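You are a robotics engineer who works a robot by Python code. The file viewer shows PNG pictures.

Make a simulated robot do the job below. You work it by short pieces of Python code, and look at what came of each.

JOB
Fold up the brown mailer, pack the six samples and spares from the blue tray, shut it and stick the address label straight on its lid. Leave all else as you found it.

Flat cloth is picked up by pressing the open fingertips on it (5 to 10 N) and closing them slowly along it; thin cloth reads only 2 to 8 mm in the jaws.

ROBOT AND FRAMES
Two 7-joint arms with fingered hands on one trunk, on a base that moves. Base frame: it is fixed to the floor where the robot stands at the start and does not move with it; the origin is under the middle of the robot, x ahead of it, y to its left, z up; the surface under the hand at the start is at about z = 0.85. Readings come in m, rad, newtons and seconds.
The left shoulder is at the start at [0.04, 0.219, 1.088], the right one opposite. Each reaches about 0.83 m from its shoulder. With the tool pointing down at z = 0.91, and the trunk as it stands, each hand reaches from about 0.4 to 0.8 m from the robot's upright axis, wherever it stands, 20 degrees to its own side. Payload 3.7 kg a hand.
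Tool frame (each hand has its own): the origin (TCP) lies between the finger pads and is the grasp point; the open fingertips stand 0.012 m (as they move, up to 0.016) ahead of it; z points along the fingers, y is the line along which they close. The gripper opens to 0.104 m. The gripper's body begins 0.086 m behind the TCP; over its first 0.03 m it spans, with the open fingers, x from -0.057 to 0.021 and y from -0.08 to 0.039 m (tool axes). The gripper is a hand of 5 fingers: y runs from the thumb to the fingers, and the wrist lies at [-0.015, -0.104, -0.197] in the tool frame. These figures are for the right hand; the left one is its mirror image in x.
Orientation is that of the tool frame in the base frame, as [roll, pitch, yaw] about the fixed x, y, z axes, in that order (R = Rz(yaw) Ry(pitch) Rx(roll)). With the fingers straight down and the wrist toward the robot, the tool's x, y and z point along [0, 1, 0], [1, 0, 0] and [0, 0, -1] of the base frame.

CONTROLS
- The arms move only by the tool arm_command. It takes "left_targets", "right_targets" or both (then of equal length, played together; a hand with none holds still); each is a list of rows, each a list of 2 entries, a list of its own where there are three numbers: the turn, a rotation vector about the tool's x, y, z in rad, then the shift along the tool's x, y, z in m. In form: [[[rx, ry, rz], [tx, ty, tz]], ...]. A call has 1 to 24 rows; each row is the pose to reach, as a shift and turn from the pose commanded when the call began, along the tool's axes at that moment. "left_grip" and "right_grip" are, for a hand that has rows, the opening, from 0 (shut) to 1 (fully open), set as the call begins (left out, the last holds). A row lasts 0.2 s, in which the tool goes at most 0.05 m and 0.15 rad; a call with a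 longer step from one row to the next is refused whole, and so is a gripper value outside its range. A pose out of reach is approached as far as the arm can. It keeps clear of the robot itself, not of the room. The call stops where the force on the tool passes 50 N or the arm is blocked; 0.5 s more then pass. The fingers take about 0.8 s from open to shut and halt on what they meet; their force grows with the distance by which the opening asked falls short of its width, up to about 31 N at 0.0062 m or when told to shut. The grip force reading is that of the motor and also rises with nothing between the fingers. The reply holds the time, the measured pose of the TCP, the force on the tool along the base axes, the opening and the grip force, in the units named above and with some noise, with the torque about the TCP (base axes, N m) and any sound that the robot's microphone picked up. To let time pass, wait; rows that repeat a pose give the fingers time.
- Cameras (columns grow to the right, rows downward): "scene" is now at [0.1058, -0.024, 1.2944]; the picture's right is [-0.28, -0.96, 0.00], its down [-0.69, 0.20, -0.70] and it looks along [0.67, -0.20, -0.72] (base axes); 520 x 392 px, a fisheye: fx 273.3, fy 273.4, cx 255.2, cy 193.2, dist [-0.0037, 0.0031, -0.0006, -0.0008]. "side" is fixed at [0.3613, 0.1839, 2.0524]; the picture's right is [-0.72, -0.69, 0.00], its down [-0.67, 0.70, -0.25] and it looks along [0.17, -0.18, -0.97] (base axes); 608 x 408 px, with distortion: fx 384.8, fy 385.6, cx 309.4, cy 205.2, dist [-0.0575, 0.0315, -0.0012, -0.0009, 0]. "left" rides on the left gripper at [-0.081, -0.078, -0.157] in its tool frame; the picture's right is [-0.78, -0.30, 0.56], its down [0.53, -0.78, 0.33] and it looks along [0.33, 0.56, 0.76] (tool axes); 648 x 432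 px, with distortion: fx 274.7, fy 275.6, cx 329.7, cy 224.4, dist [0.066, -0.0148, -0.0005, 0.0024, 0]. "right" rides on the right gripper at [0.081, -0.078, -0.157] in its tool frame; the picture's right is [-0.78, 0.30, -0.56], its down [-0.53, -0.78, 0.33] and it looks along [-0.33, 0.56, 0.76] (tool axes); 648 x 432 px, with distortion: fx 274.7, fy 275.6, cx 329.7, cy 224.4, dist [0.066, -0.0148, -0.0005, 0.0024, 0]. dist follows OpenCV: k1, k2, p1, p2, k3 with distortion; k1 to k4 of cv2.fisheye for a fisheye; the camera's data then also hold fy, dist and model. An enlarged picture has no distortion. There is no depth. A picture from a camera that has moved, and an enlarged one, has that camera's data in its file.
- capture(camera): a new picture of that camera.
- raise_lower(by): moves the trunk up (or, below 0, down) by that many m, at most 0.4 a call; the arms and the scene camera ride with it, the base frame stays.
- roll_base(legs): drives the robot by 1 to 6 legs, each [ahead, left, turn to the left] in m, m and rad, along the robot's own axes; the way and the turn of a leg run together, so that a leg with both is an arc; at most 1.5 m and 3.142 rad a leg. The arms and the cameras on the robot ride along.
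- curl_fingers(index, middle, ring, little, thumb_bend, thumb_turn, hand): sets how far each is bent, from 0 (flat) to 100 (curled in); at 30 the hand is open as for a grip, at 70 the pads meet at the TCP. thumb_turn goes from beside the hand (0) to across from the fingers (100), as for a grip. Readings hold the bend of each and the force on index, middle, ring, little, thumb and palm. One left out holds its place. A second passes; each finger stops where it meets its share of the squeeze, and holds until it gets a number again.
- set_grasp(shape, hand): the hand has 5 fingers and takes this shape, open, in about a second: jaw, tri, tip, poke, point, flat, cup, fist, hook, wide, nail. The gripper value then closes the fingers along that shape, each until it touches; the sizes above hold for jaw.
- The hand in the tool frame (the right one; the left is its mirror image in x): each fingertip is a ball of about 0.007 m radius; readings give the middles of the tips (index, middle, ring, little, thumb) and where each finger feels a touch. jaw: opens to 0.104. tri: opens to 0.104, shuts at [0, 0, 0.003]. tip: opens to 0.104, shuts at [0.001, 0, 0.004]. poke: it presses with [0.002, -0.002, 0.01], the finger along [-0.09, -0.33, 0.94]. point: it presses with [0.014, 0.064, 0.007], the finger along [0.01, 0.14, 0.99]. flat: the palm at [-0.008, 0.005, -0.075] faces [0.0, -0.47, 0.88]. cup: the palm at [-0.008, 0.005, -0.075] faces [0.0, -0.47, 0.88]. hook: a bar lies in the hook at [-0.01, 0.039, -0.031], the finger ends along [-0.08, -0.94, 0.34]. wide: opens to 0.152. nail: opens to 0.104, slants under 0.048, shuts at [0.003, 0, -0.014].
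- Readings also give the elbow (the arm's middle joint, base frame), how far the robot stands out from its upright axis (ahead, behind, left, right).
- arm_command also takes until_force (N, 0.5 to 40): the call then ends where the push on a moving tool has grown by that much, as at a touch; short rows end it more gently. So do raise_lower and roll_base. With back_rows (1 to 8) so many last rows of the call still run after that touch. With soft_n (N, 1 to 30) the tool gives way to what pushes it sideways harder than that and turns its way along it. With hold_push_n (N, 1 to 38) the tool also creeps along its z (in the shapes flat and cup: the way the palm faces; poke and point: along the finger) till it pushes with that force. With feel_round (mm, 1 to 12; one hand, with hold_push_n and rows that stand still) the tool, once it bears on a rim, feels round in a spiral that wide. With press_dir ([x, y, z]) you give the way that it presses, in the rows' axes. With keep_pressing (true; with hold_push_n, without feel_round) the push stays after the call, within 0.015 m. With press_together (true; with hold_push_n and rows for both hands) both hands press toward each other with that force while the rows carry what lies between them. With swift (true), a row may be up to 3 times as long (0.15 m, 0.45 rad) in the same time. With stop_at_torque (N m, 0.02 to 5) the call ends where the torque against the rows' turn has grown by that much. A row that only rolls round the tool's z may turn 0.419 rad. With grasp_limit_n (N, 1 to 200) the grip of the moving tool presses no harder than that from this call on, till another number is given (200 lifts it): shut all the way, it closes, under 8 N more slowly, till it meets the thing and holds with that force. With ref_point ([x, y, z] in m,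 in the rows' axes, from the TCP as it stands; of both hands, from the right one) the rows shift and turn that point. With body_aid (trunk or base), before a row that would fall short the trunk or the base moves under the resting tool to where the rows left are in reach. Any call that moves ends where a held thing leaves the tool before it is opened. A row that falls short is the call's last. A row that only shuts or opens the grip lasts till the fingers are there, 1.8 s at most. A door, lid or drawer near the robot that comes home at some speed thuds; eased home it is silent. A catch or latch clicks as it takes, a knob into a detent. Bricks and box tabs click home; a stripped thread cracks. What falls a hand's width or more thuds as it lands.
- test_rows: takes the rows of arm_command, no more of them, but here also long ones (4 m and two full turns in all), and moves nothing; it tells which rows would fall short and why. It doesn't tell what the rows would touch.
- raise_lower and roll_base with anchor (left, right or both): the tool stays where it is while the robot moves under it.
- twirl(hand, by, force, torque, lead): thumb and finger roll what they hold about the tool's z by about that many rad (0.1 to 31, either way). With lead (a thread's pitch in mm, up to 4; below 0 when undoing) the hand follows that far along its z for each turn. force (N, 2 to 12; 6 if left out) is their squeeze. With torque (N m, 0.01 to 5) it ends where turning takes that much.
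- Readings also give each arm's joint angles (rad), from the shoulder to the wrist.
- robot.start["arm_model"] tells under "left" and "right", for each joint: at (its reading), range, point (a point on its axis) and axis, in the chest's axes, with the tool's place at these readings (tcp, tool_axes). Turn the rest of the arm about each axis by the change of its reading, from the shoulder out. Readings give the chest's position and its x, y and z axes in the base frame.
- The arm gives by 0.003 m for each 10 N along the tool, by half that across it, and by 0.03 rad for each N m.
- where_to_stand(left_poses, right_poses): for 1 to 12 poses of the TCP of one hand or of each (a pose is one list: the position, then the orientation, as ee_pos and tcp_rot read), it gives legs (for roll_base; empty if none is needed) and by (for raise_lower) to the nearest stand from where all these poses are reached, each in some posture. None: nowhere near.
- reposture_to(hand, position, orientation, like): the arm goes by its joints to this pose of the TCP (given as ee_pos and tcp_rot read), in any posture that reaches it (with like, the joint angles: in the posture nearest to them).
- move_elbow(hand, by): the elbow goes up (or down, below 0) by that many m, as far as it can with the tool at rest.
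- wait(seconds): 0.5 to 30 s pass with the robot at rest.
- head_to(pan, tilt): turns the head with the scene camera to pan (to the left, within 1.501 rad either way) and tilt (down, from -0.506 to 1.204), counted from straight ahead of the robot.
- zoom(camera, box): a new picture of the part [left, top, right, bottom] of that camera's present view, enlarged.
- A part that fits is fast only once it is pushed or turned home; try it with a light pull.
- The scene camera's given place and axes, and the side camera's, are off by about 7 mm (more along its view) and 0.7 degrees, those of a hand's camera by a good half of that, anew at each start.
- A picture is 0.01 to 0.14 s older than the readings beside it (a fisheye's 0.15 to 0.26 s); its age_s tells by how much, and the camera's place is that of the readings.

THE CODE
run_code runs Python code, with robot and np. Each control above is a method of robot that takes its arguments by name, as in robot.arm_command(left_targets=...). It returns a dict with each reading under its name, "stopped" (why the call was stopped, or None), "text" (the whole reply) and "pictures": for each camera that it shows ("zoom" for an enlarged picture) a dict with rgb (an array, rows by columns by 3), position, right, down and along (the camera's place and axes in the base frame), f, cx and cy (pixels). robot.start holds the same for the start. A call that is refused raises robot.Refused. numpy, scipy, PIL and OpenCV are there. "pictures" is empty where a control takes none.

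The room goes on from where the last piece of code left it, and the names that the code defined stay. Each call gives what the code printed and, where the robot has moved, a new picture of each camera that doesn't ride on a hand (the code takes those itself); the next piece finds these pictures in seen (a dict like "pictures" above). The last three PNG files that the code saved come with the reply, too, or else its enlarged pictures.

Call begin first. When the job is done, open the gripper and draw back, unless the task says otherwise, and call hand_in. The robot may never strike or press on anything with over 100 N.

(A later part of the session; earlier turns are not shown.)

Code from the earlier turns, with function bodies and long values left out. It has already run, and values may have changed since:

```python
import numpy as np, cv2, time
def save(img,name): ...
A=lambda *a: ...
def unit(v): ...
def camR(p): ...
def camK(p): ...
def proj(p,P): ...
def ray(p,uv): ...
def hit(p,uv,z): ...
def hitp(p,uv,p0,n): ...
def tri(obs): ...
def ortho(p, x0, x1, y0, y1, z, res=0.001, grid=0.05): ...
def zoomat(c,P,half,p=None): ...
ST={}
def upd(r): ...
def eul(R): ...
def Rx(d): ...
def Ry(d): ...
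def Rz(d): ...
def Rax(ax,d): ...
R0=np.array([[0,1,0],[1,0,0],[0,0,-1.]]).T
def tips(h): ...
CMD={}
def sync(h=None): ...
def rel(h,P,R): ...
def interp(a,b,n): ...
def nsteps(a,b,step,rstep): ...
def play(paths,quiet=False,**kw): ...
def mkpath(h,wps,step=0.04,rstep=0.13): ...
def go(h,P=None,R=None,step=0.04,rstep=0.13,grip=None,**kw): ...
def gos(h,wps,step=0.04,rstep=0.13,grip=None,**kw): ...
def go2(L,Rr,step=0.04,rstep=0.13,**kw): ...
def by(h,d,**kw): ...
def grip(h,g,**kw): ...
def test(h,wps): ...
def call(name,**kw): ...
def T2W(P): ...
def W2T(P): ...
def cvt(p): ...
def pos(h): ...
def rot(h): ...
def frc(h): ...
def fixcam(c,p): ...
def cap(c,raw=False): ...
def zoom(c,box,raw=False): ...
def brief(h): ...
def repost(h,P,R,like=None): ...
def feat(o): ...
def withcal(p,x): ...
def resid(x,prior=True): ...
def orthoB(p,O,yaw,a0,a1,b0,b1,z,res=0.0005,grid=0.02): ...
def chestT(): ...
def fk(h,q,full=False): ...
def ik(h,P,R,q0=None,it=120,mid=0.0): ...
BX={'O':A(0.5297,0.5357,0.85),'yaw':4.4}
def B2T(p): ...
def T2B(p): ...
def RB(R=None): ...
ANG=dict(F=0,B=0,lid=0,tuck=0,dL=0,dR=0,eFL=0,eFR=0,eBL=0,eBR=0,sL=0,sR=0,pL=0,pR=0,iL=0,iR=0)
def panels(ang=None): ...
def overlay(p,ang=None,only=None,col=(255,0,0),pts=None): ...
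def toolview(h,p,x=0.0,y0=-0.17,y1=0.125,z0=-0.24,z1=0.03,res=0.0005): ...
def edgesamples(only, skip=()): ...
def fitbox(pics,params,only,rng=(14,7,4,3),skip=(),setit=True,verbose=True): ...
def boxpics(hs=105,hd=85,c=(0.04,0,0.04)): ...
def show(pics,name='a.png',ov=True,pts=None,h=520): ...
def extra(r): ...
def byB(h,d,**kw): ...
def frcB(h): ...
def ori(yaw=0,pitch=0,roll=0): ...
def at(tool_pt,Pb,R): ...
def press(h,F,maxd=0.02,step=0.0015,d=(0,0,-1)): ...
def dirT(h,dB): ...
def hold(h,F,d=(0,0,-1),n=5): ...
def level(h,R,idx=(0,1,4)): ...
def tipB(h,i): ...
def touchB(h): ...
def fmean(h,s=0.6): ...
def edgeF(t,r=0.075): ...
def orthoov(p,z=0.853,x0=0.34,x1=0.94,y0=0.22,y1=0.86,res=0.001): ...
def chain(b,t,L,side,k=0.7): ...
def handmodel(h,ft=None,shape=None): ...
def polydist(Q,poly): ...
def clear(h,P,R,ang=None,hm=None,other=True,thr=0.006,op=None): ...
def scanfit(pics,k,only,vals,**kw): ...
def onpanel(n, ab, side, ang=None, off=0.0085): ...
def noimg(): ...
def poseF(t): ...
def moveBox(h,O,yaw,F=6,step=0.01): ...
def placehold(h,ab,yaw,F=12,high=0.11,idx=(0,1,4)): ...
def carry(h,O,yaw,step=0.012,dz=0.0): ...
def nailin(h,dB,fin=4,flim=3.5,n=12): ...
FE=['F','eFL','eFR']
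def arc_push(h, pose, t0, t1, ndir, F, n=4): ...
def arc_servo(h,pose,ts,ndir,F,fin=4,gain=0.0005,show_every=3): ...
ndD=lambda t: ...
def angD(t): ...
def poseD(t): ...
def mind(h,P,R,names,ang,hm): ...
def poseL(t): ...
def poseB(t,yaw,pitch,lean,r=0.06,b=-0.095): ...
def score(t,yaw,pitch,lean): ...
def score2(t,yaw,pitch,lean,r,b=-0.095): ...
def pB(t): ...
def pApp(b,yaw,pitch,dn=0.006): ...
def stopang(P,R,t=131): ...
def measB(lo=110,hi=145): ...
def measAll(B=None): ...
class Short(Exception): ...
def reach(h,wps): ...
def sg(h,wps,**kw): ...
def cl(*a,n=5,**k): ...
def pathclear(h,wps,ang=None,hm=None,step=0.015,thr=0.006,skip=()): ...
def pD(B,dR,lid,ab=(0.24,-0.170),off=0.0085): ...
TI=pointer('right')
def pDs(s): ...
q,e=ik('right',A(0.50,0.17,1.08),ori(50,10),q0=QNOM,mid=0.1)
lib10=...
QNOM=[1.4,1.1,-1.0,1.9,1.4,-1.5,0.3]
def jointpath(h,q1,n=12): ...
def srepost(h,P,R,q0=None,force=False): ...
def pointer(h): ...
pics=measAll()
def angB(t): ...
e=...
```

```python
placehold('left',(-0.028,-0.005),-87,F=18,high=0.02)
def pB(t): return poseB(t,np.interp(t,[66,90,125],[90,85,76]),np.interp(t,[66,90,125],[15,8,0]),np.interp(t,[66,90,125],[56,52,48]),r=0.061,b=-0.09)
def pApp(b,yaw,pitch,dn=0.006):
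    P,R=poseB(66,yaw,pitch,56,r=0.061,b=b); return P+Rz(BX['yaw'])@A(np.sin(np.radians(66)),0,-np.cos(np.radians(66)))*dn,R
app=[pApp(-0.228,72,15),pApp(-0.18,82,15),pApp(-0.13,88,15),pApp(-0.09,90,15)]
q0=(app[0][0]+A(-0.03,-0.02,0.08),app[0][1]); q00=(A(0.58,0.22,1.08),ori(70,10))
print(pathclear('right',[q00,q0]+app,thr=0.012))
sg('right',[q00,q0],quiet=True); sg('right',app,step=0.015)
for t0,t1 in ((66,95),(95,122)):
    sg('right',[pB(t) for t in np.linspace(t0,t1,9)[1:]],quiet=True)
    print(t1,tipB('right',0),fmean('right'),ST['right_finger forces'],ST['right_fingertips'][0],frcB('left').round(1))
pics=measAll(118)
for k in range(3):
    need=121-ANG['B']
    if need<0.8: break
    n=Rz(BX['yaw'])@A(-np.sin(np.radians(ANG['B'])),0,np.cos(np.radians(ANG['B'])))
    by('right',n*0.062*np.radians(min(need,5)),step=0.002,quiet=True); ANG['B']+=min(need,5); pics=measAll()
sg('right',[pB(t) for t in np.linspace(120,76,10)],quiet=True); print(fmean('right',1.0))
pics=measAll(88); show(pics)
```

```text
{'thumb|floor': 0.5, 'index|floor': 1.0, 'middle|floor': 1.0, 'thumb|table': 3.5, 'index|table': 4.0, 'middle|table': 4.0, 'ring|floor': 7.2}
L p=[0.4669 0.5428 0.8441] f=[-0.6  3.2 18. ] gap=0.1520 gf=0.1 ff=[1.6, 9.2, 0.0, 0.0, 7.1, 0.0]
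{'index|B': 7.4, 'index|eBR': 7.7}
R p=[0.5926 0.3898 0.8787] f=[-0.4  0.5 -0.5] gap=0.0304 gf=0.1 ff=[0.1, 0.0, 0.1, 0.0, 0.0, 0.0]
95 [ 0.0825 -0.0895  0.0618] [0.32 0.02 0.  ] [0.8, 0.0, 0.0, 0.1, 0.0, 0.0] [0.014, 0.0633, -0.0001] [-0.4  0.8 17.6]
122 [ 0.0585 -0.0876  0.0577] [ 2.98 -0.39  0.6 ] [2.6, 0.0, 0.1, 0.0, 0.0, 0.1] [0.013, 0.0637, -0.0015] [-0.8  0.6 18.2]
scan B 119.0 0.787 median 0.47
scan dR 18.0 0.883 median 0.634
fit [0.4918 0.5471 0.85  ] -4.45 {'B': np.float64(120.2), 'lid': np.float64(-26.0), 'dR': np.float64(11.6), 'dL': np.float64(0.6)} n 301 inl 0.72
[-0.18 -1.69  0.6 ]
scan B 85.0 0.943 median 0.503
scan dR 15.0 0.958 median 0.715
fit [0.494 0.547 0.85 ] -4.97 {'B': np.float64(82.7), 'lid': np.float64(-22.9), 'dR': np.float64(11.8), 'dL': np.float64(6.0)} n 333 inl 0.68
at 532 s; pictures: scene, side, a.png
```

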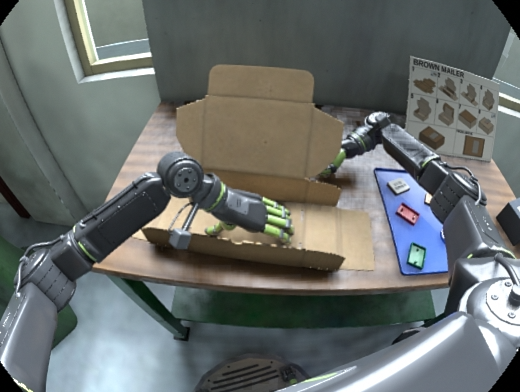

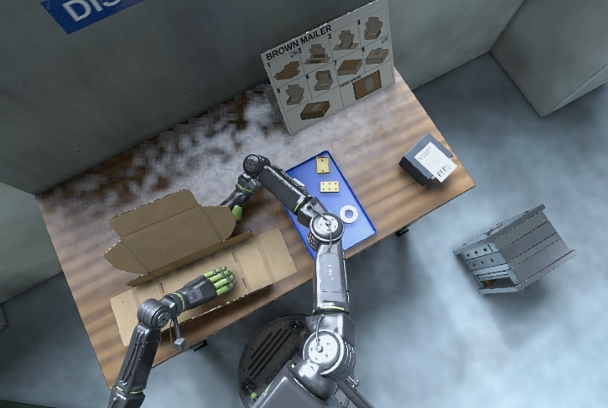

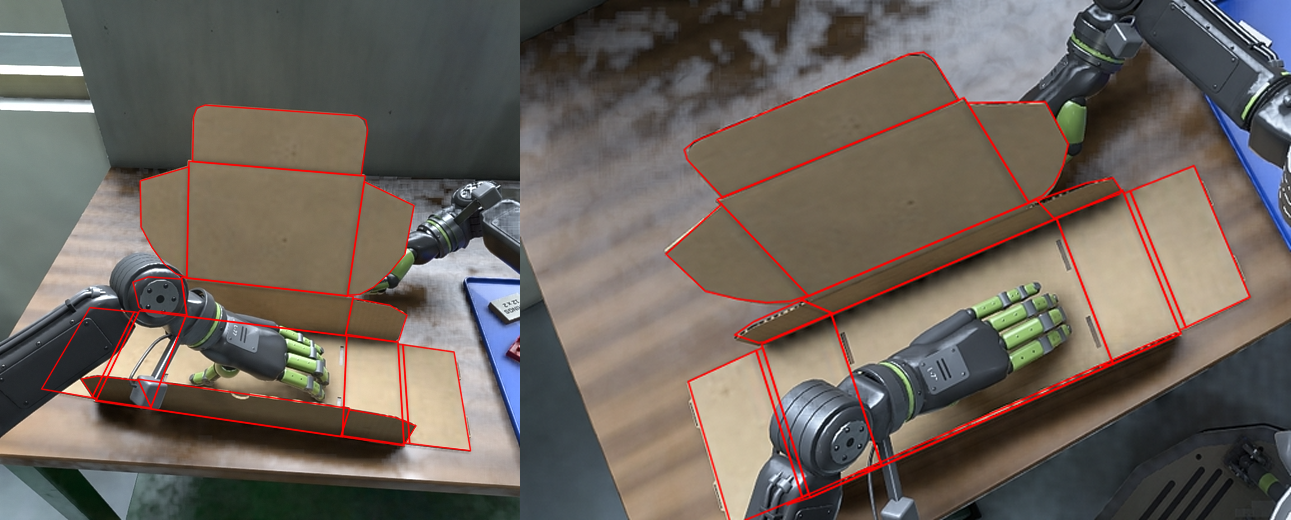

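```python
ANG['lid']=-24.5
def measB2():
    pics=boxpics(c=(0.08,0,0.11)); fitbox(pics,['B'],['tuck','dL','eBL','eBR'],rng=(10,7,5,4,3)); return pics
pics=measB2()
sg('right',[pB(t) for t in np.linspace(80,127,12)],quiet=True); print(tipB('right',0),fmean('right'))
sg('right',[pB(t) for t in np.linspace(125,78,12)],quiet=True); print(fmean('right',1.0))
ANG['B']=89; pics=measB2(); fitbox(pics,['dR','dL'],['dL','dR'],rng=(5,4,3)); show(pics)
```

```text
fit [0.494 0.547 0.85 ] -4.97 {'B': np.float64(83.6)} n 262 inl 0.63
[ 0.0535 -0.0893  0.0553] [2.76 0.92 0.8 ]
[-0.39 -0.38  0.7 ]
fit [0.494 0.547 0.85 ] -4.97 {'B': np.float64(87.8)} n 260 inl 0.62
fit [0.494 0.547 0.85 ] -4.97 {'dR': np.float64(11.5), 'dL': np.float64(5.0)} n 136 inl 0.83
at 539 s; pictures: scene, side, a.png
```

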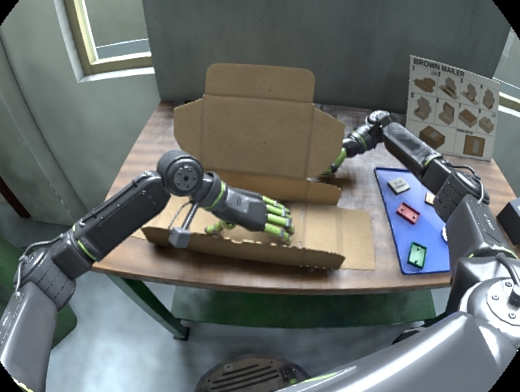

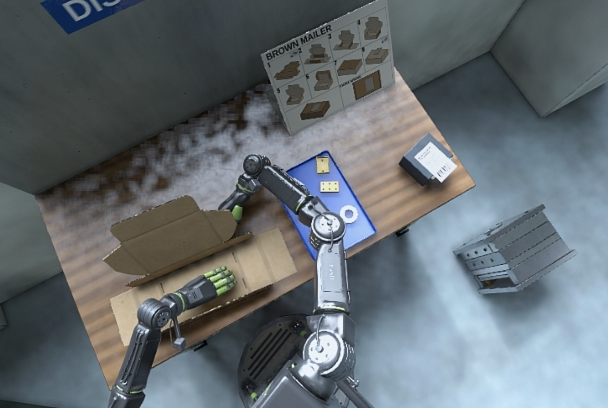

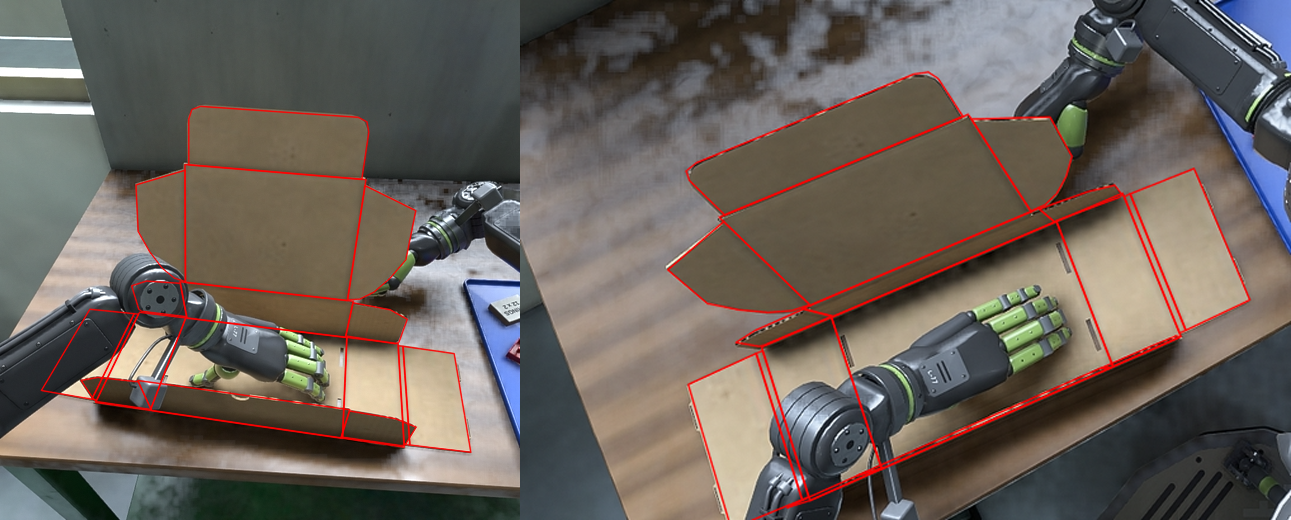

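```python
sync('left'); by('left',[0,0,0.015],step=0.005,quiet=True)
placehold('left',(-0.02,0.04),-87,F=12,high=0.02)
def pE(h,ear,e,yaw,pitch,lean,z=0.046,r=0.058,off=0.0085,T=None):
    s=1 if ear[2]=='L' else -1; t=1 if ear[1]=='B' else -1
    R=Rz(BX['yaw'])@Rax([0,1,0],lean)@Rz(yaw)@Ry(-pitch)@R0
    return at(T if T is not None else TI,onpanel(ear,(t*(0.082+z),s*(0.123+r)),-1,{ear:e},off=off),R),R
def pBR(e,off=0.0085): return pE('right','eBR',e,np.interp(e,[0,60,130],[90,85,65]),np.interp(e,[0,60,130],[22,22,18]),np.interp(e,[0,60,130],[35,8,0]),off=off)
for e in (0,30,60,90,110,130): print(e,cl('right',*pBR(e),{'eBR':e},thr=0.012,n=4))
w=[(CMD['right'][0]+Rz(BX['yaw'])@A(0.003,-0.09,0),CMD['right'][1]),pBR(0,0.018)]
print(pathclear('right',w,thr=0.01),reach('right',w+[pBR(e) for e in (0,30,60,90,110,130)]))
```

```text
{'thumb|floor': 0.5, 'index|floor': 1.0, 'middle|floor': 1.0, 'thumb|sL': 1.1, 'thumb|table': 3.5, 'index|table': 4.0, 'middle|table': 4.0}
L p=[0.4817 0.5894 0.8447] f=[-1.8  2.6 12.6] gap=0.1516 gf=0.0 ff=[7.0, 2.5, 0.0, 0.1, 3.4, 0.1]
0 {'index|eBR': 0.2, 'indexM|eBR': 9.4}
30 {'index|eBR': 0.2, 'indexM|eBR': 6.3}
60 {'index|eBR': -0.0, 'indexM|eBR': 3.0}
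90 {'index|eBR': -0.3, 'indexM|eBR': 1.6}
110 {'index|eBR': -0.5, 'indexM|eBR': 0.9}
130 {'index|eBR': -0.6, 'indexM|eBR': 0.6}
{} (True, 'every row is in reach')
at 544 s; pictures: scene, side
```

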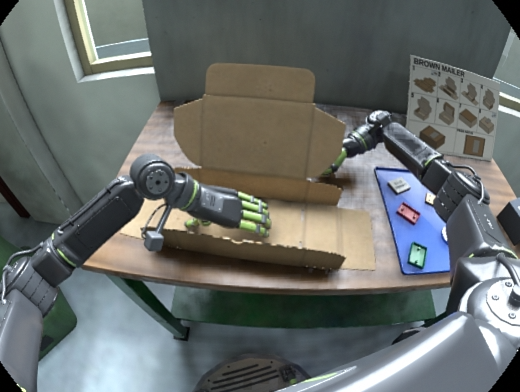

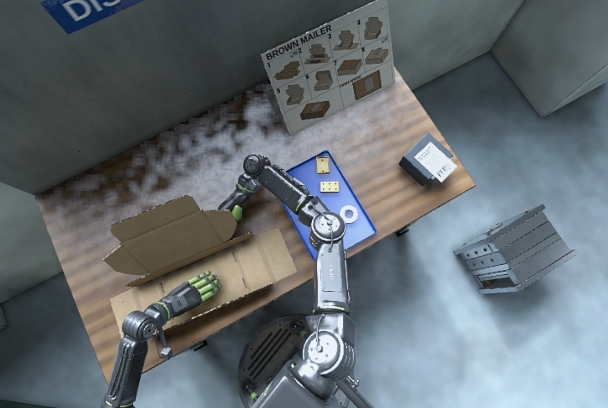

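```python
def pBR(e,off=0.0085): return pE('right','eBR',e,np.interp(e,[0,60,130],[90,85,65]),np.interp(e,[0,60,130],[22,28,28]),np.interp(e,[0,60,130],[35,8,0]),off=off)
sg('right',[(CMD['right'][0]+Rz(BX['yaw'])@A(0.003,-0.09,0),CMD['right'][1]),pBR(0,0.018)],step=0.015,quiet=True)
for e0,e1 in ((0,45),(45,90),(90,122)):
    sg('right',[pBR(e) for e in np.linspace(e0,e1,9)],quiet=True); print(e1,fmean('right'),ST['right_finger forces'][0])
def measE(ear,lo,hi,extra_h='right'):
    s=1 if ear[2]=='L' else -1; t=1 if ear[1]=='B' else -1
    c=B2T([t*0.04,s*0.125,0.04]); pics=[zoomat('scene',c,65),zoomat('side',c,50)]
    if extra_h: pics.append(zoomat(extra_h,c,150))
    scanfit(pics,ear,[ear],np.arange(lo,hi,1.0)); fitbox(pics,[ear],[ear],rng=(4,3)); return pics
pics=measE('eBR',100,140)
sg('right',[pBR(e) for e in np.linspace(122,55,8)],quiet=True); print(fmean('right'))
pics=measE('eBR',50,120); measB2(); show(pics,h=400)
```

```text
45 [ 1.1  -2.14  0.6 ] 2.4
90 [-0.47 -0.95 -0.8 ] 0.7
122 [-1.09 -0.77  0.6 ] 0.8
scan eBR 124.0 1.09 median 0.642
fit [0.494 0.547 0.85 ] -4.97 {'eBR': np.float64(124.2)} n 81 inl 0.44
[-0.82 -0.12  0.4 ]
scan eBR 87.0 1.213 median 0.531
fit [0.494 0.547 0.85 ] -4.97 {'eBR': np.float64(87.0)} n 85 inl 0.62
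fit [0.494 0.547 0.85 ] -4.97 {'B': np.float64(85.5)} n 269 inl 0.64
at 560 s; pictures: scene, side, a.png
```

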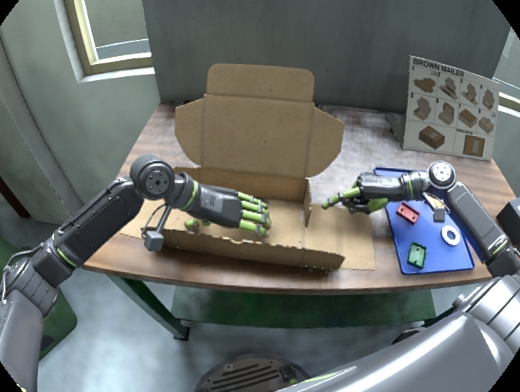

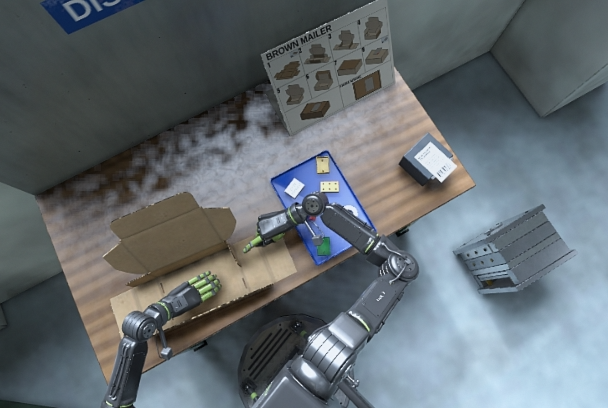

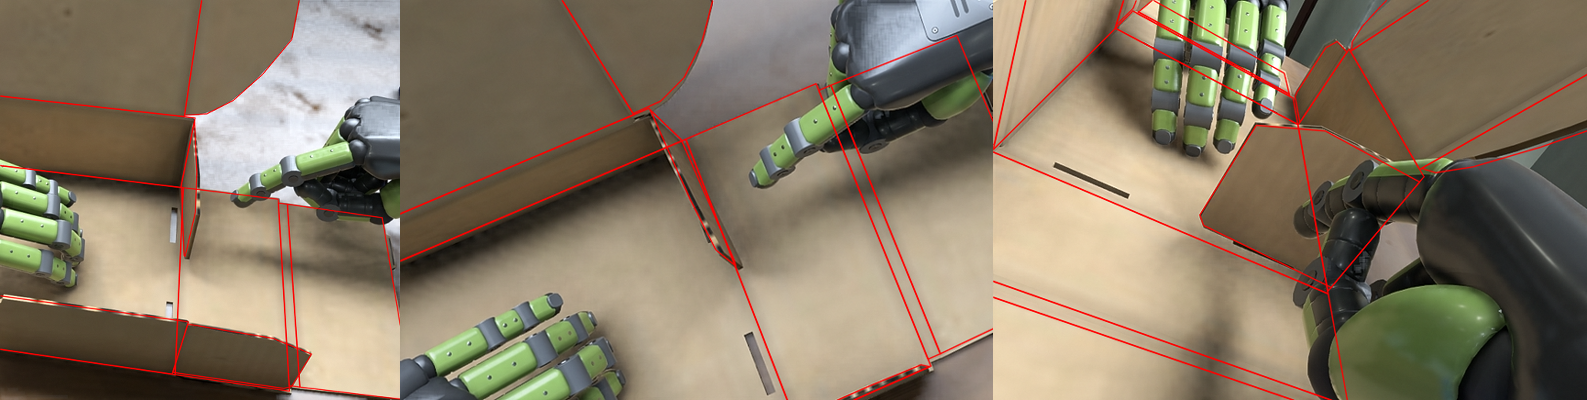

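```python
P,R=CMD['right']
sg('right',[(P+A(-0.01,-0.04,0.05),R),(A(0.56,0.25,1.08),ori(60,10))],quiet=True)
sync('left'); by('left',[0,0,0.02],step=0.005,quiet=True)
call('roll_base',legs=[[0,0,np.radians(-22)],[-0.02,0.04,0]],anchor='left'); sync()
call('head_to',pan=0.0,tilt=0.85); call('wait',seconds=0.5)
print(ST['robot x, y, heading'],W2T(ST['chest position']),pos('right'),pos('left'),ST['right_joint angles'])
placehold('left',(0.0,0.036),-87,F=12,high=0.02)
pics=boxpics(); fitbox(pics,['x','y','yaw'],['iL','iR'],rng=(7,4,3)); fitbox(pics,['F'],FE,rng=(5,4,3)); noimg()
def pFR(e,off=0.0085): return pE('right','eFR',e,np.interp(e,[0,60,130],[55,75,100]),np.interp(e,[0,60,130],[24,26,26]),np.interp(e,[0,60,130],[-5,0,0]),off=off)
for e in (0,30,60,90,110,130): print(e,cl('right',*pFR(e),{'eFR':e},thr=0.012,n=4))
q=pFR(0,0.02); w=[(q[0]+A(0,-0.03,0.08),q[1]),q]
print(pathclear('right',w,thr=0.01),reach('right',w+[pFR(e) for e in (0,30,60,90,110,130)]))
```

```text
[0.186, 0.4958, -0.309] [0.0316 0.5297 1.1502] [0.4113 0.1176 1.0785] [0.4819 0.5889 0.8585] [-0.497, 1.361, 1.031, 1.937, 1.845, -1.346, -0.312]
{'thumb|floor': 0.5, 'index|floor': 1.0, 'middle|floor': 1.0, 'thumb|sL': 2.4, 'thumb|table': 3.5, 'index|table': 4.0, 'middle|table': 4.0, 'ring|floor': 5.8}
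L p=[0.4973 0.5833 0.8449] f=[-0.5  2.5 12. ] gap=0.1521 gf=0.0 ff=[0.1, 7.1, 0.0, 0.0, 4.6, 0.0]
fit [0.4937 0.5477 0.85  ] -4.97 {} n 171 inl 0.8
fit [0.4937 0.5477 0.85  ] -4.97 {'F': np.float64(87.0)} n 193 inl 0.58
0 {'index|eFR': -1.2, 'indexM|eFR': 0.2}
30 {'index|eFR': -1.5, 'indexM|eFR': 0.6}
60 {'index|eFR': -1.7, 'indexM|eFR': 1.3}
90 {'index|eFR': -1.6, 'indexM|eFR': 2.3}
110 {'index|eFR': -1.5, 'indexM|eFR': 2.7}
130 {'index|eFR': -1.3, 'ringP|eBR': 1.2, 'ringM|eBR': 1.7, 'indexM|eFR': 2.9}
{'index|eFR': 9.2} (True, 'every row is in reach')
at 574 s; pictures: scene, side, a.png
```

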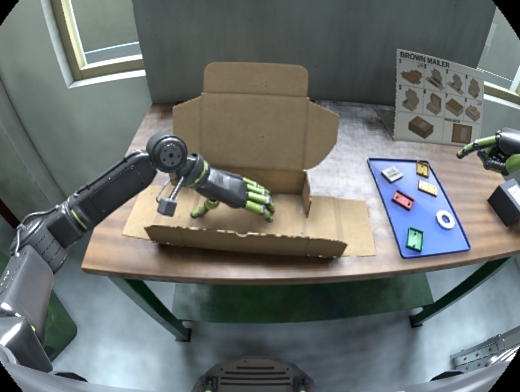

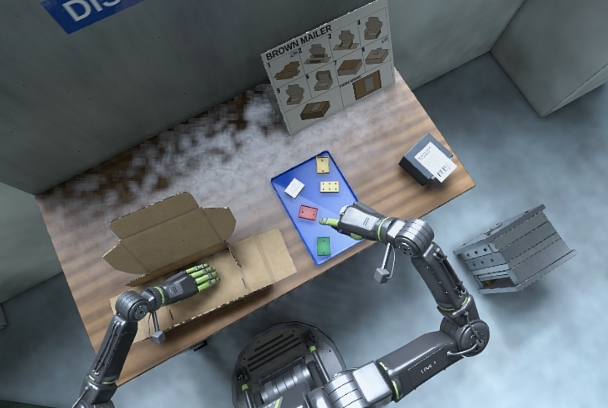

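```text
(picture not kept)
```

```python
def pFR(e,off=0.0085): return pE('right','eFR',e,np.interp(e,[0,60,130],[55,72,82]),np.interp(e,[0,60,130],[26,28,32]),np.interp(e,[0,60,130],[-5,0,0]),off=off,z=0.048)
for e in (90,125): print(e,cl('right',*pFR(e),{'eFR':e},thr=0.012,n=4))
q=pFR(0,0.02)
srepost('right',q[0]+A(0.0,-0.05,0.13),q[1])
sg('right',[q],step=0.02,quiet=True)
for e0,e1 in ((0,45),(45,90),(90,123)):
    sg('right',[pFR(e) for e in np.linspace(e0,e1,9)],quiet=True); print(e1,fmean('right'),ST['right_finger forces'][0])
pics=measE('eFR',100,140)
sg('right',[pFR(e) for e in np.linspace(122,55,8)],quiet=True); print(fmean('right'))
pics=measE('eFR',50,120); fitbox(boxpics(),['F'],['F','eFL'],rng=(5,4,3)); show(pics,h=400)
```

```text
90 {'index|eFR': -1.5, 'indexM|eFR': 3.5}
125 {'index|eFR': -0.9, 'indexM|eFR': 3.9}
[ 1.536   1.9445 -1.6682  2.4331  2.2433 -0.4708 -0.9322] ({}, np.float64(1.019), array([0.3521, 0.1175, 0.9994]), array([0.4255, 0.2747, 1.0798]))
R p=[0.351  0.2749 0.9986] f=[ 0.4 -0.4 -0.6] gap=0.0307 gf=0.0 ff=[0.1, 0.0, 0.0, 0.1, 0.0, 0.1] [-1.168, 1.133, 1.052, 2.428, 2.014, -0.581, -0.824]
45 [-5.   -4.66  3.7 ] 6.2
90 [-5.81 -7.16  3.3 ] 9.1
123 [ -0.83 -10.84   7.7 ] 0.8
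scan eFR 108.0 0.703 median 0.47
fit [0.4937 0.5477 0.85  ] -4.97 {'eFR': np.float64(108.0)} n 43 inl 0.67
[-0.12 -1.02 -0.5 ]
scan eFR 50.0 0.801 median 0.443
fit [0.4937 0.5477 0.85  ] -4.97 {'eFR': np.float64(49.7)} n 55 inl 0.64
fit [0.4937 0.5477 0.85  ] -4.97 {'F': np.float64(85.2)} n 91 inl 0.58
at 592 s; pictures: scene, side, a.png
```

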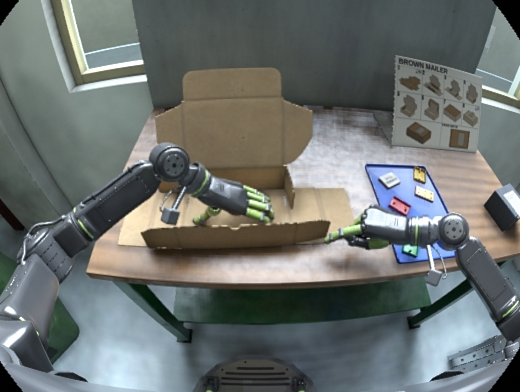

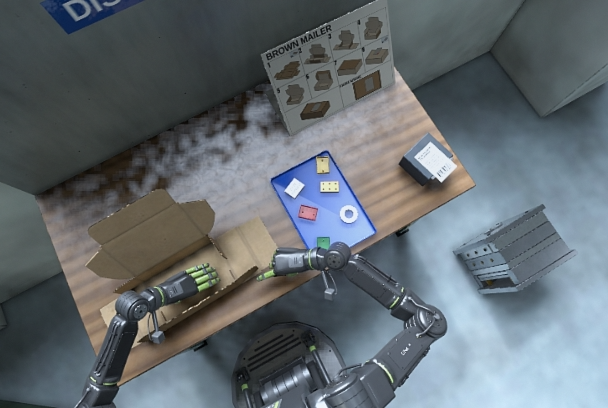

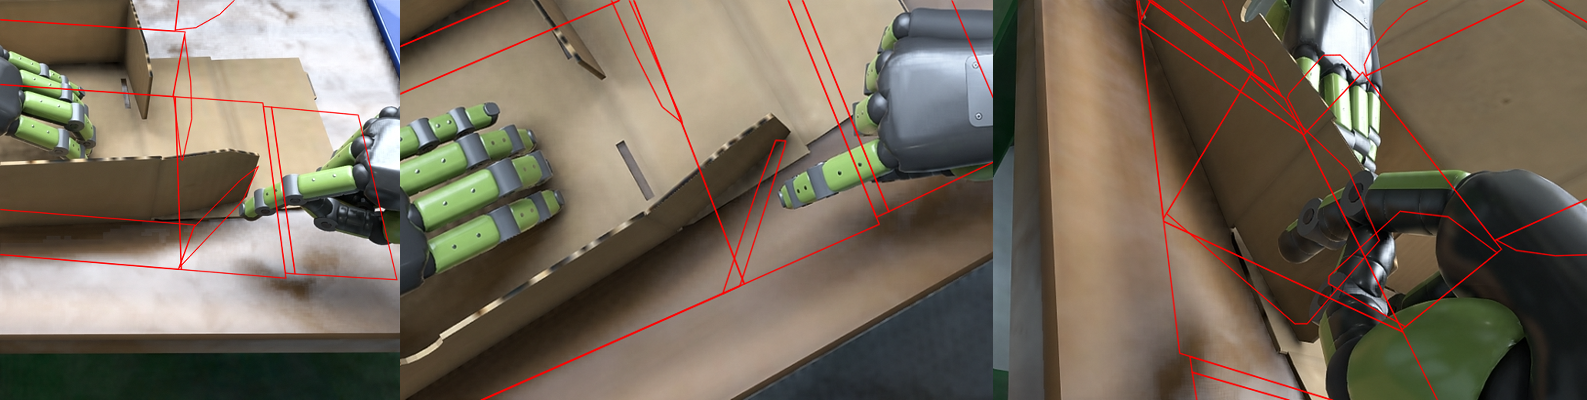

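```python
sg('right',[(CMD['right'][0]+A(-0.01,-0.04,0.03),None)],quiet=True)
ANG.update(eFR=12,F=87); BX['yaw']=8; BX['O']=A(0.505,0.555,0.85)
pics=boxpics(); fitbox(pics,['x','y','yaw'],['iL','iR','tuck','dL','dR'],rng=(25,15,10,7,4,3)); fitbox(pics,['x','y','yaw'],['iL','iR'],rng=(7,4,3))
fitbox(pics,['F','eFR','eFL'],FE,rng=(10,7,4,3)); fitbox(pics,['B','eBR'],['tuck','dL','eBL','eBR'],rng=(10,7,4,3))
show(pics)
c=B2T([-0.082,-0.165,0.01]); z1=zoomat('right',c,70); z2=zoomat('scene',c,44); show([z1,z2],'b.png',ov=False,h=430)
```

```text
fit [0.5194 0.5757 0.85  ] 3.08 {} n 370 inl 0.69
fit [0.5184 0.5754 0.85  ] 2.94 {} n 142 inl 0.78
fit [0.5184 0.5754 0.85  ] 2.94 {'F': np.float64(95.0), 'eFR': np.float64(9.1), 'eFL': np.float64(-1.8)} n 194 inl 0.75
fit [0.5184 0.5754 0.85  ] 2.94 {'B': np.float64(85.1), 'eBR': np.float64(87.2)} n 260 inl 0.63
at 593 s; pictures: scene, side, a.png, b.png
```

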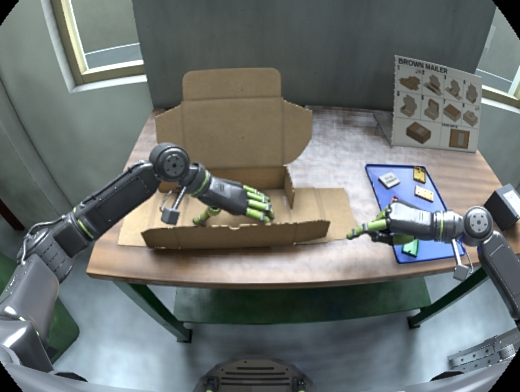

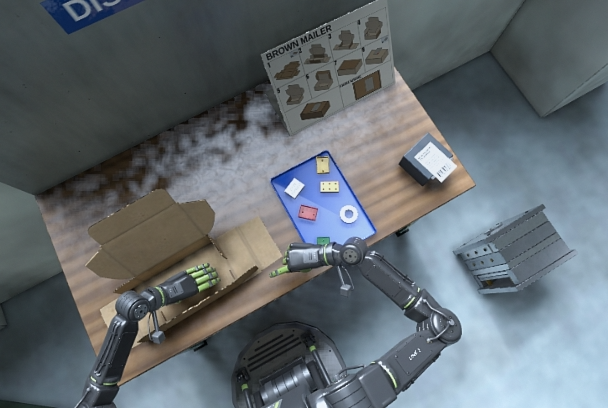

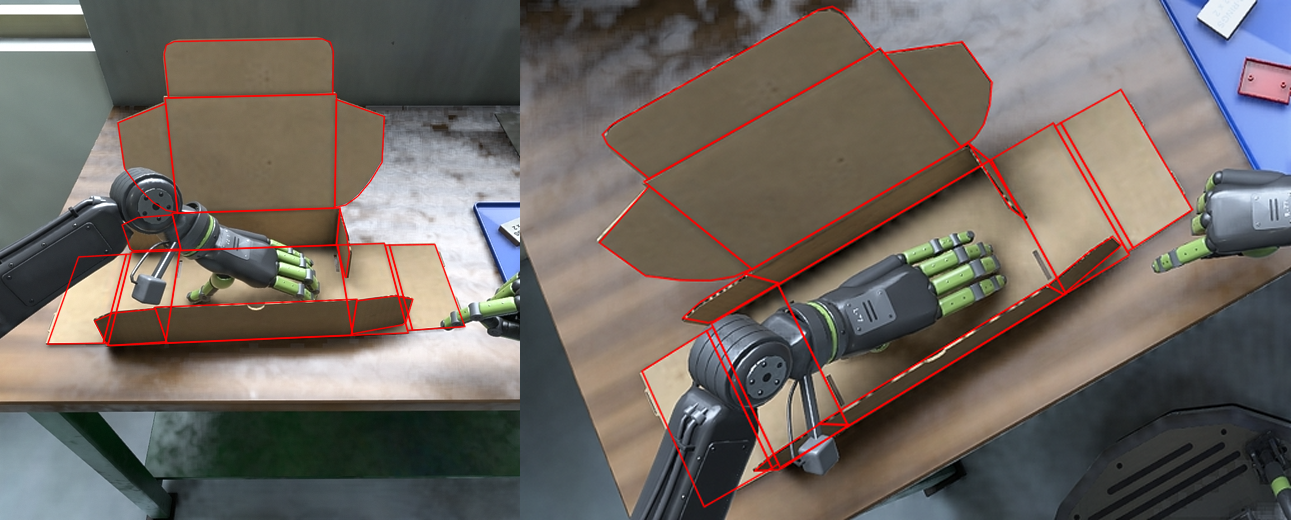

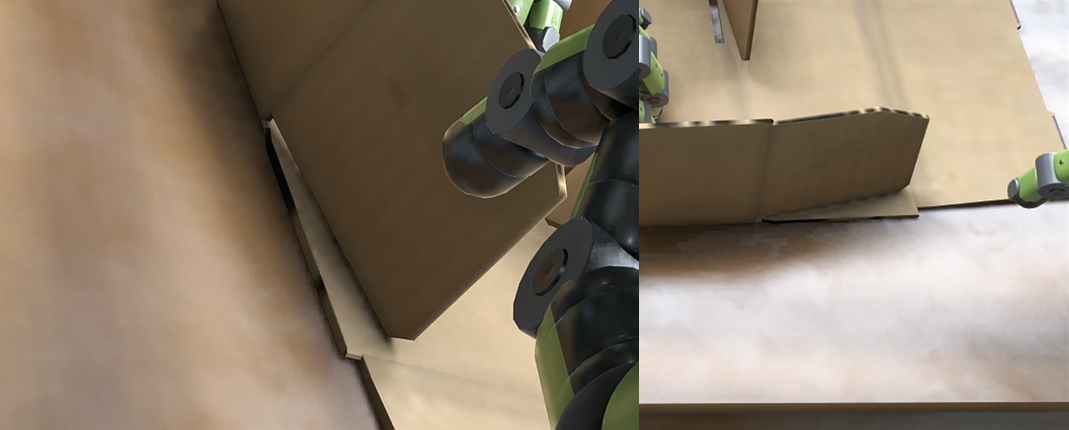

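```python
sync('left'); by('left',[0,0,0.015],step=0.005,quiet=True)
placehold('left',(0.005,0.036),-87,F=14,high=0.02)
TI=pointer('right')
pics=boxpics(); fitbox(pics,['x','y','yaw'],['iL','iR'],rng=(7,4,3)); fitbox(pics,['F','eFR'],FE,rng=(5,4,3)); noimg()
def pFin(t,off=0.0085):
    R=ori(70,5); return at(TI,onpanel('F',(-0.082-0.064,-0.10),1,{'F':t},off=off),R),R
q=pFin(95,0.016); w=[(CMD['right'][0]+A(0,0,0.06),None),(q[0]+A(0,0,0.05),q[1]),q]
print(pathclear('right',w,thr=0.008),cl('right',*pFin(82),{'F':82}))
sg('right',w,step=0.025,quiet=True)
sg('right',[pFin(t) for t in (92,88,84,81)],until_force=4,quiet=True); print(fmean('right'))
pics=boxpics(); fitbox(pics,['F'],FE,rng=(15,10,5,4,3))
sg('right',[q],quiet=True)
pics=boxpics(); ANG['F']=87; fitbox(pics,['F','eFR'],FE,rng=(10,5,4,3)); show(pics)
```

```text
{'thumb|floor': 0.5, 'index|floor': 1.0, 'middle|floor': 1.0, 'thumb|sL': 2.4, 'thumb|table': 3.5, 'index|table': 4.0, 'middle|table': 4.0, 'ring|floor': 6.8}
L p=[0.5224 0.6113 0.8434] f=[-0.9  2.1 14.1] gap=0.1520 gf=0.1 ff=[0.5, 7.9, 0.1, 0.0, 5.4, 0.0]
fit [0.5187 0.5754 0.85  ] 2.91 {} n 154 inl 0.76
fit [0.5187 0.5754 0.85  ] 2.91 {'F': np.float64(94.4), 'eFR': np.float64(9.3)} n 190 inl 0.68
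{'index|F': 7.3} {'index|F': 0.0, 'indexM|F': 4.3}
[ 0.   0.  -0.6]
fit [0.5187 0.5754 0.85  ] 2.91 {'F': np.float64(80.2)} n 147 inl 0.77
fit [0.5187 0.5754 0.85  ] 2.91 {'F': np.float64(81.6), 'eFR': np.float64(10.7)} n 162 inl 0.69
at 607 s; pictures: scene, side, a.png
```

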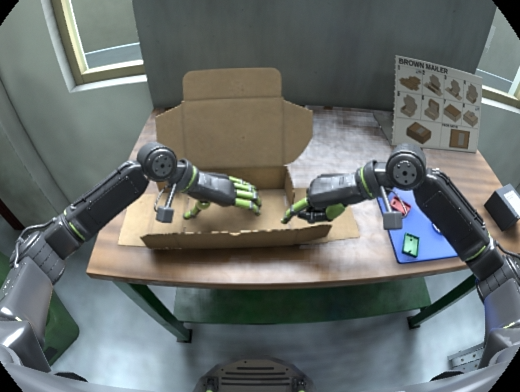

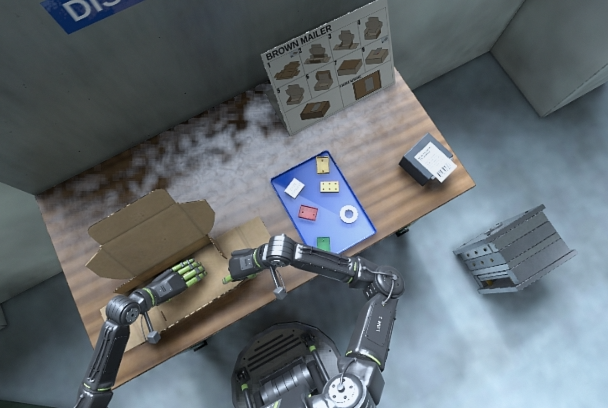

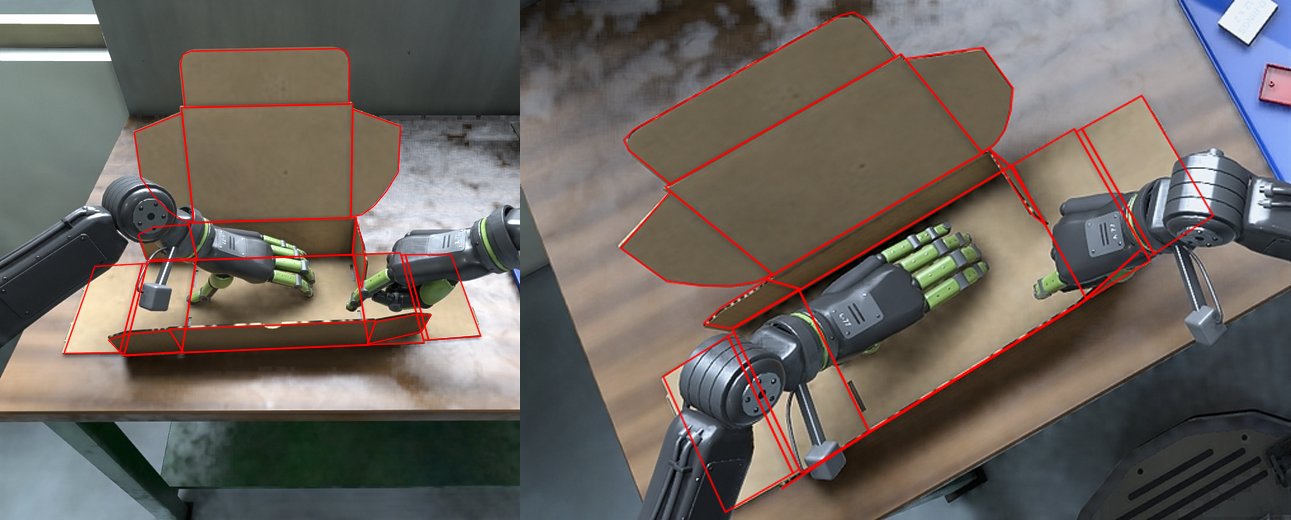

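```python
def pFR(e,off=0.0085): return pE('right','eFR',e,np.interp(e,[0,60,130],[40,65,80]),np.interp(e,[0,60,130],[25,28,32]),0,off=off,z=np.interp(e,[35,85],[0.026,0.046]))
ANG['F']=86
for e in (10,40,70,90,125): print(e,cl('right',*pFR(e),{'eFR':e},thr=0.008,n=4))
q=pFR(10,0.024); w=[(CMD['right'][0]+A(0,0,0.05),None),(q[0]+A(-0.01,-0.01,0.10),q[1]),(q[0]+A(-0.01,-0.01,0.02),q[1]),q]
print(pathclear('right',w,thr=0.008))
sg('right',w,step=0.025,quiet=True)
for e0,e1 in ((10,45),(45,85),(85,124)):
    r=sg('right',[pFR(e) for e in np.linspace(e0,e1,9)],quiet=True,until_force=3.5); print(e1,fmean('right'),ST['right_finger forces'])
    if r['stopped']: break
pics=measE('eFR',10,140); show(pics,h=400)
```

```text
10 {'index|eFR': -0.3, 'indexM|eFR': 0.7}
40 {'index|eFR': -0.2, 'indexM|eFR': 2.3}
70 {'index|eFR': -0.1, 'indexM|eFR': 3.8}
90 {'index|eFR': 0.0, 'indexM|eFR': 4.6}
125 {'index|eFR': 0.2, 'indexM|eFR': 4.7}
{}
45 [-0.7  -0.49  0.5 ] [0.8, 0.0, 0.0, 0.0, 0.0, 0.1]
85 [-0.16 -0.56  0.  ] [1.0, 0.0, 0.0, 0.0, 0.0, 0.1]
124 [ 0.79 -1.04  1.  ] [0.8, 0.0, 0.0, 0.0, 0.0, 0.0]
scan eFR 126.0 1.043 median 0.642
fit [0.5187 0.5754 0.85  ] 2.91 {'eFR': np.float64(125.5)} n 80 inl 0.6
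at 620 s; pictures: scene, side, a.png
```

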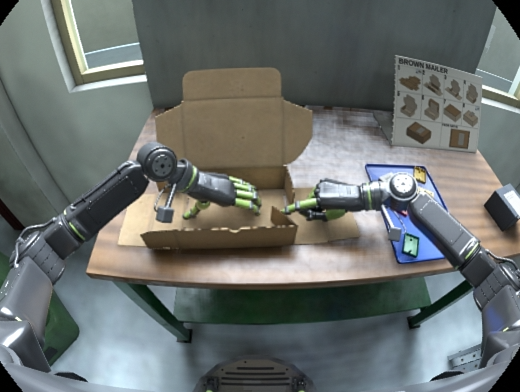

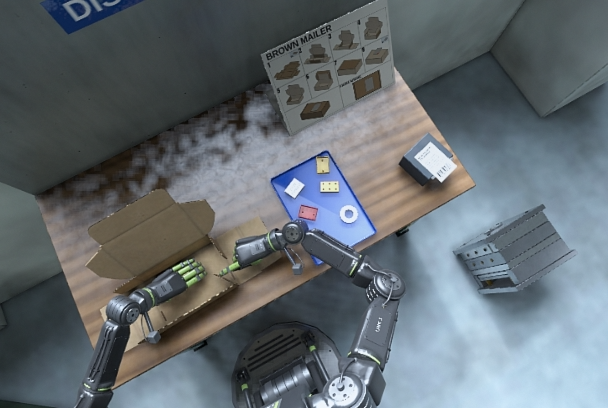

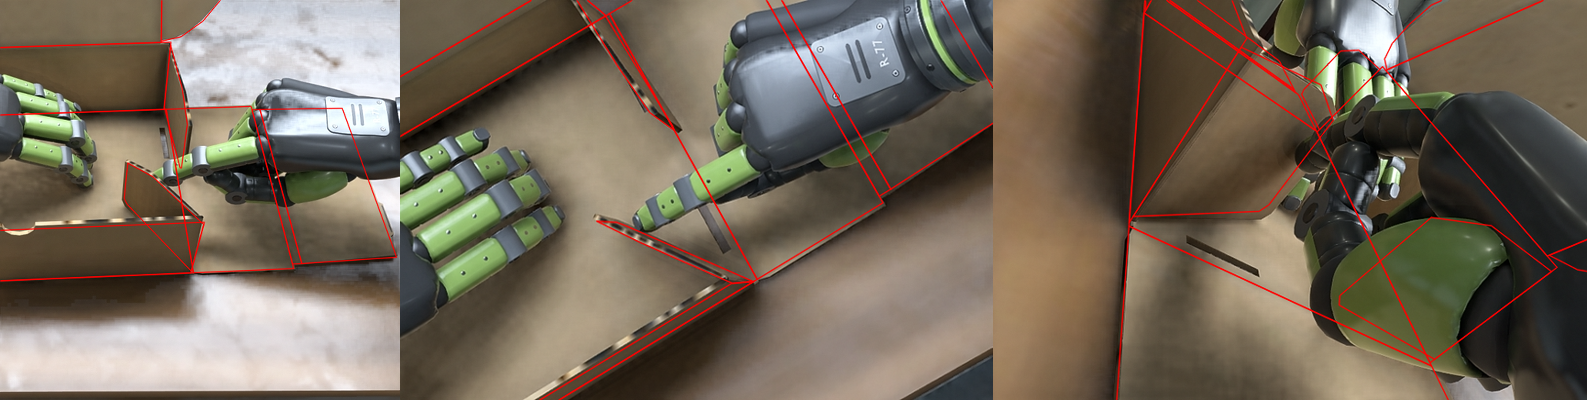

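```python
sg('right',[pFR(e) for e in np.linspace(122,58,8)],quiet=True)
sg('right',[(CMD['right'][0]+A(0,-0.03,0.06),None),(A(0.50,0.33,1.02),ori(80,0))],quiet=True)
pics=measE('eFR',50,120,extra_h=None)
sync('left'); by('left',[0,0,0.02],step=0.005,quiet=True); by('left',[0,0,0.09],quiet=True)
sg('left',[(A(0.48,0.82,1.04),ori(-70,10))],quiet=True)
TIL=pointer('left'); hmPL=handmodel('left')
call('set_grasp',shape='wide',hand='right')
pics=boxpics(); fitbox(pics,['x','y','yaw'],['iL','iR'],rng=(7,4,3)); fitbox(pics,['F','eFR','eFL'],FE,rng=(7,4,3)); fitbox(pics,['B','eBR','eBL'],['tuck','dL','eBL','eBR'],rng=(7,4,3))
show(pics)
R=level('right',ori(87)); tl=A(ST['right_fingertips']); mid=(tl[0]+tl[1])/4+tl[4]/2
for b in (-0.02,-0.01,0.0): print(b,cl('right',at(mid,[0.0,b,0.011],R),R,thr=0.01,n=9))
print(ST['right_joint angles'],ST['left_joint angles'])
```

```text
scan eFR 84.0 0.814 median 0.269
fit [0.5187 0.5754 0.85  ] 2.91 {'eFR': np.float64(83.9)} n 55 inl 0.76
fit [0.518  0.5783 0.85  ] 2.86 {} n 155 inl 0.74
fit [0.518  0.5783 0.85  ] 2.86 {'F': np.float64(87.6), 'eFR': np.float64(83.5), 'eFL': np.float64(1.5)} n 189 inl 0.65
fit [0.518  0.5783 0.85  ] 2.86 {'B': np.float64(84.7), 'eBR': np.float64(84.7), 'eBL': np.float64(1.7)} n 290 inl 0.64
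-0.02 {'thumb|floor': 0.5, 'index|floor': 1.0, 'middle|floor': 1.0, 'thumb|table': 3.5, 'index|table': 4.0, 'middle|table': 4.0, 'ring|floor': 6.8, 'ring|table': 9.8}
-0.01 {'thumb|floor': 0.5, 'index|floor': 1.0, 'middle|floor': 1.0, 'thumb|table': 3.5, 'index|table': 4.0, 'middle|table': 4.0, 'ring|floor': 6.8, 'ring|table': 9.8}
0.0 {'thumb|floor': 0.5, 'index|floor': 1.0, 'middle|floor': 1.0, 'thumb|table': 3.5, 'index|table': 4.0, 'middle|table': 4.0, 'ring|floor': 6.8, 'ring|table': 9.8}
[1.227, 0.904, -0.941, 1.665, 1.827, -1.459, -0.731] [0.911, 1.194, -0.581, 1.773, 1.92, -1.351, -0.686]
at 633 s; pictures: scene, side, a.png
```

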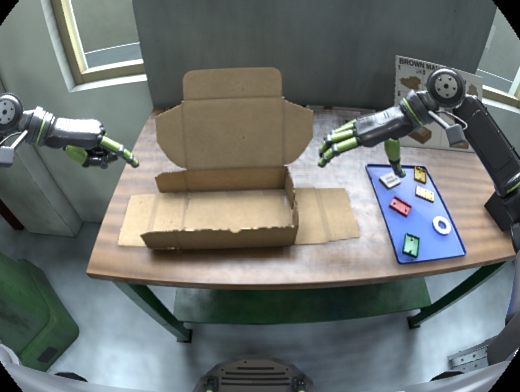

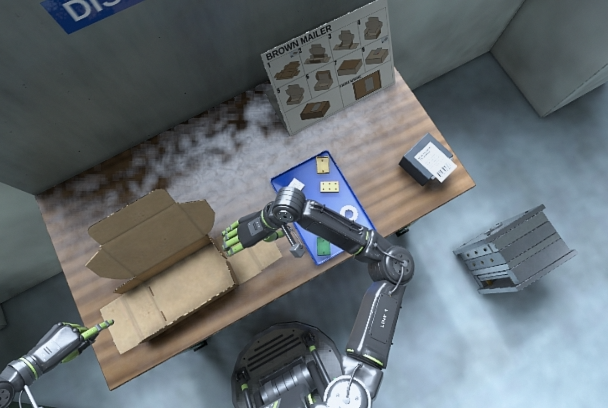

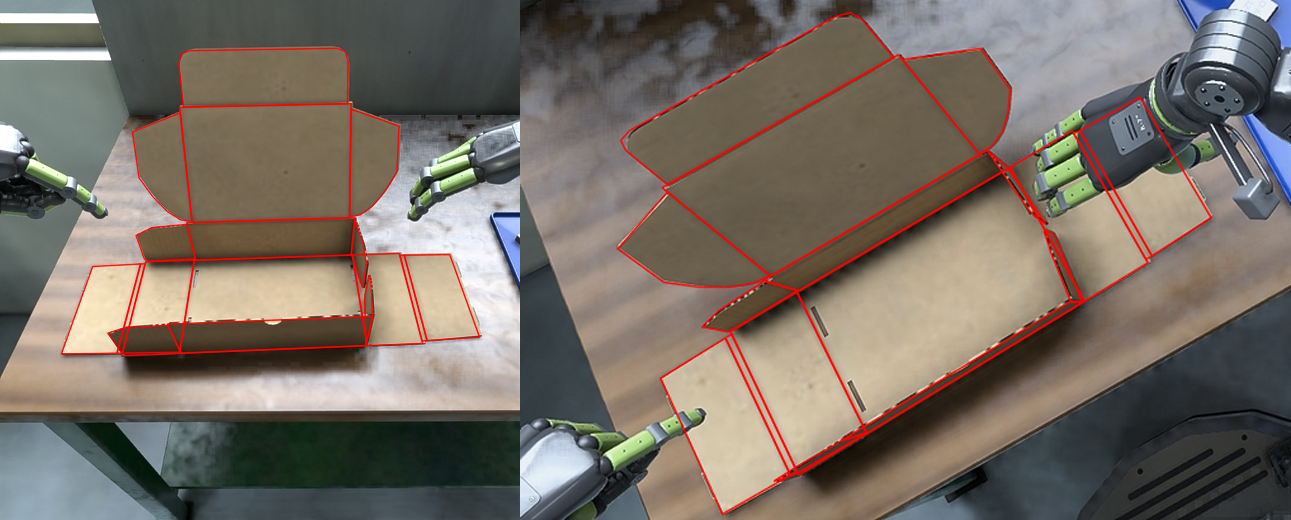

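```python
grip('right',0.82,quiet=True); print(ST['right_fingertips'])
placehold('right',(0.0,-0.032),87,F=12,high=0.12)
pics=boxpics(); fitbox(pics,['x','y','yaw'],['iL','iR'],rng=(7,4,3))
def pFL(e,off=0.0085): return pE('left','eFL',e,-np.interp(e,[0,60,130],[40,65,80]),np.interp(e,[0,60,130],[25,28,32]),0,off=off,z=np.interp(e,[35,85],[0.026,0.046]),T=TIL)
for e in (0,70,125): print(e,cl('left',*pFL(e),{'eFL':e},thr=0.008,n=4))
q=pFL(0,0.022); w=[(q[0]+A(-0.01,0.01,0.10),q[1]),(q[0]+A(-0.01,0.01,0.02),q[1]),q]
print(pathclear('left',w,thr=0.008),reach('left',w+[pFL(e) for e in (30,60,90,124)]))
sg('left',w,step=0.025,quiet=True)
for e0,e1 in ((0,45),(45,85),(85,126)):
    r=sg('left',[pFL(e) for e in np.linspace(e0,e1,9)],quiet=True,until_force=3.5); print(e1,fmean('left'),ST['left_finger forces'])
    if r['stopped']: break
pics=measE('eFL',10,140,'left'); show(pics,h=400)
```

```text
[[0.0058, 0.069, -0.0031], [-0.0106, 0.0704, -0.0013], [-0.0276, 0.0698, -0.0055], [-0.0429, 0.0673, -0.0258], [0.0001, -0.07, -0.0041]]
{'thumb|floor': 0.5, 'index|floor': 1.0, 'middle|floor': 1.0, 'thumb|table': 3.5, 'index|table': 4.0, 'middle|table': 4.0, 'ring|floor': 7.0}
R p=[0.518  0.5475 0.8551] f=[-1.1 -2.6 10. ] gap=0.1267 gf=0.4 ff=[0.1, 4.4, 0.0, 0.0, 6.2, 0.0]
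fit [0.5183 0.578  0.85  ] 2.95 {} n 164 inl 0.69
0 {'index|eFL': 0.0, 'indexM|eFL': 0.8}
70 {'index|eFL': -0.0, 'indexM|eFL': 3.8}
125 {'index|eFL': -0.0, 'indexM|eFL': 4.0}
{} (True, 'every row is in reach')
45 [-0.88  1.01  0.  ] [1.1, 0.0, 0.0, 0.0, 0.1, 0.1]
85 [ 0.36  0.2  -0.3 ] [0.9, 0.0, 0.1, 0.0, 0.1, 0.0]
126 [0.19 0.87 0.5 ] [1.0, 0.1, 0.0, 0.0, 0.0, 0.0]
scan eFL 59.0 0.833 median 0.653
fit [0.5183 0.578  0.85  ] 2.95 {'eFL': np.float64(59.2)} n 23 inl 0.7
at 656 s; pictures: scene, side, a.png
```

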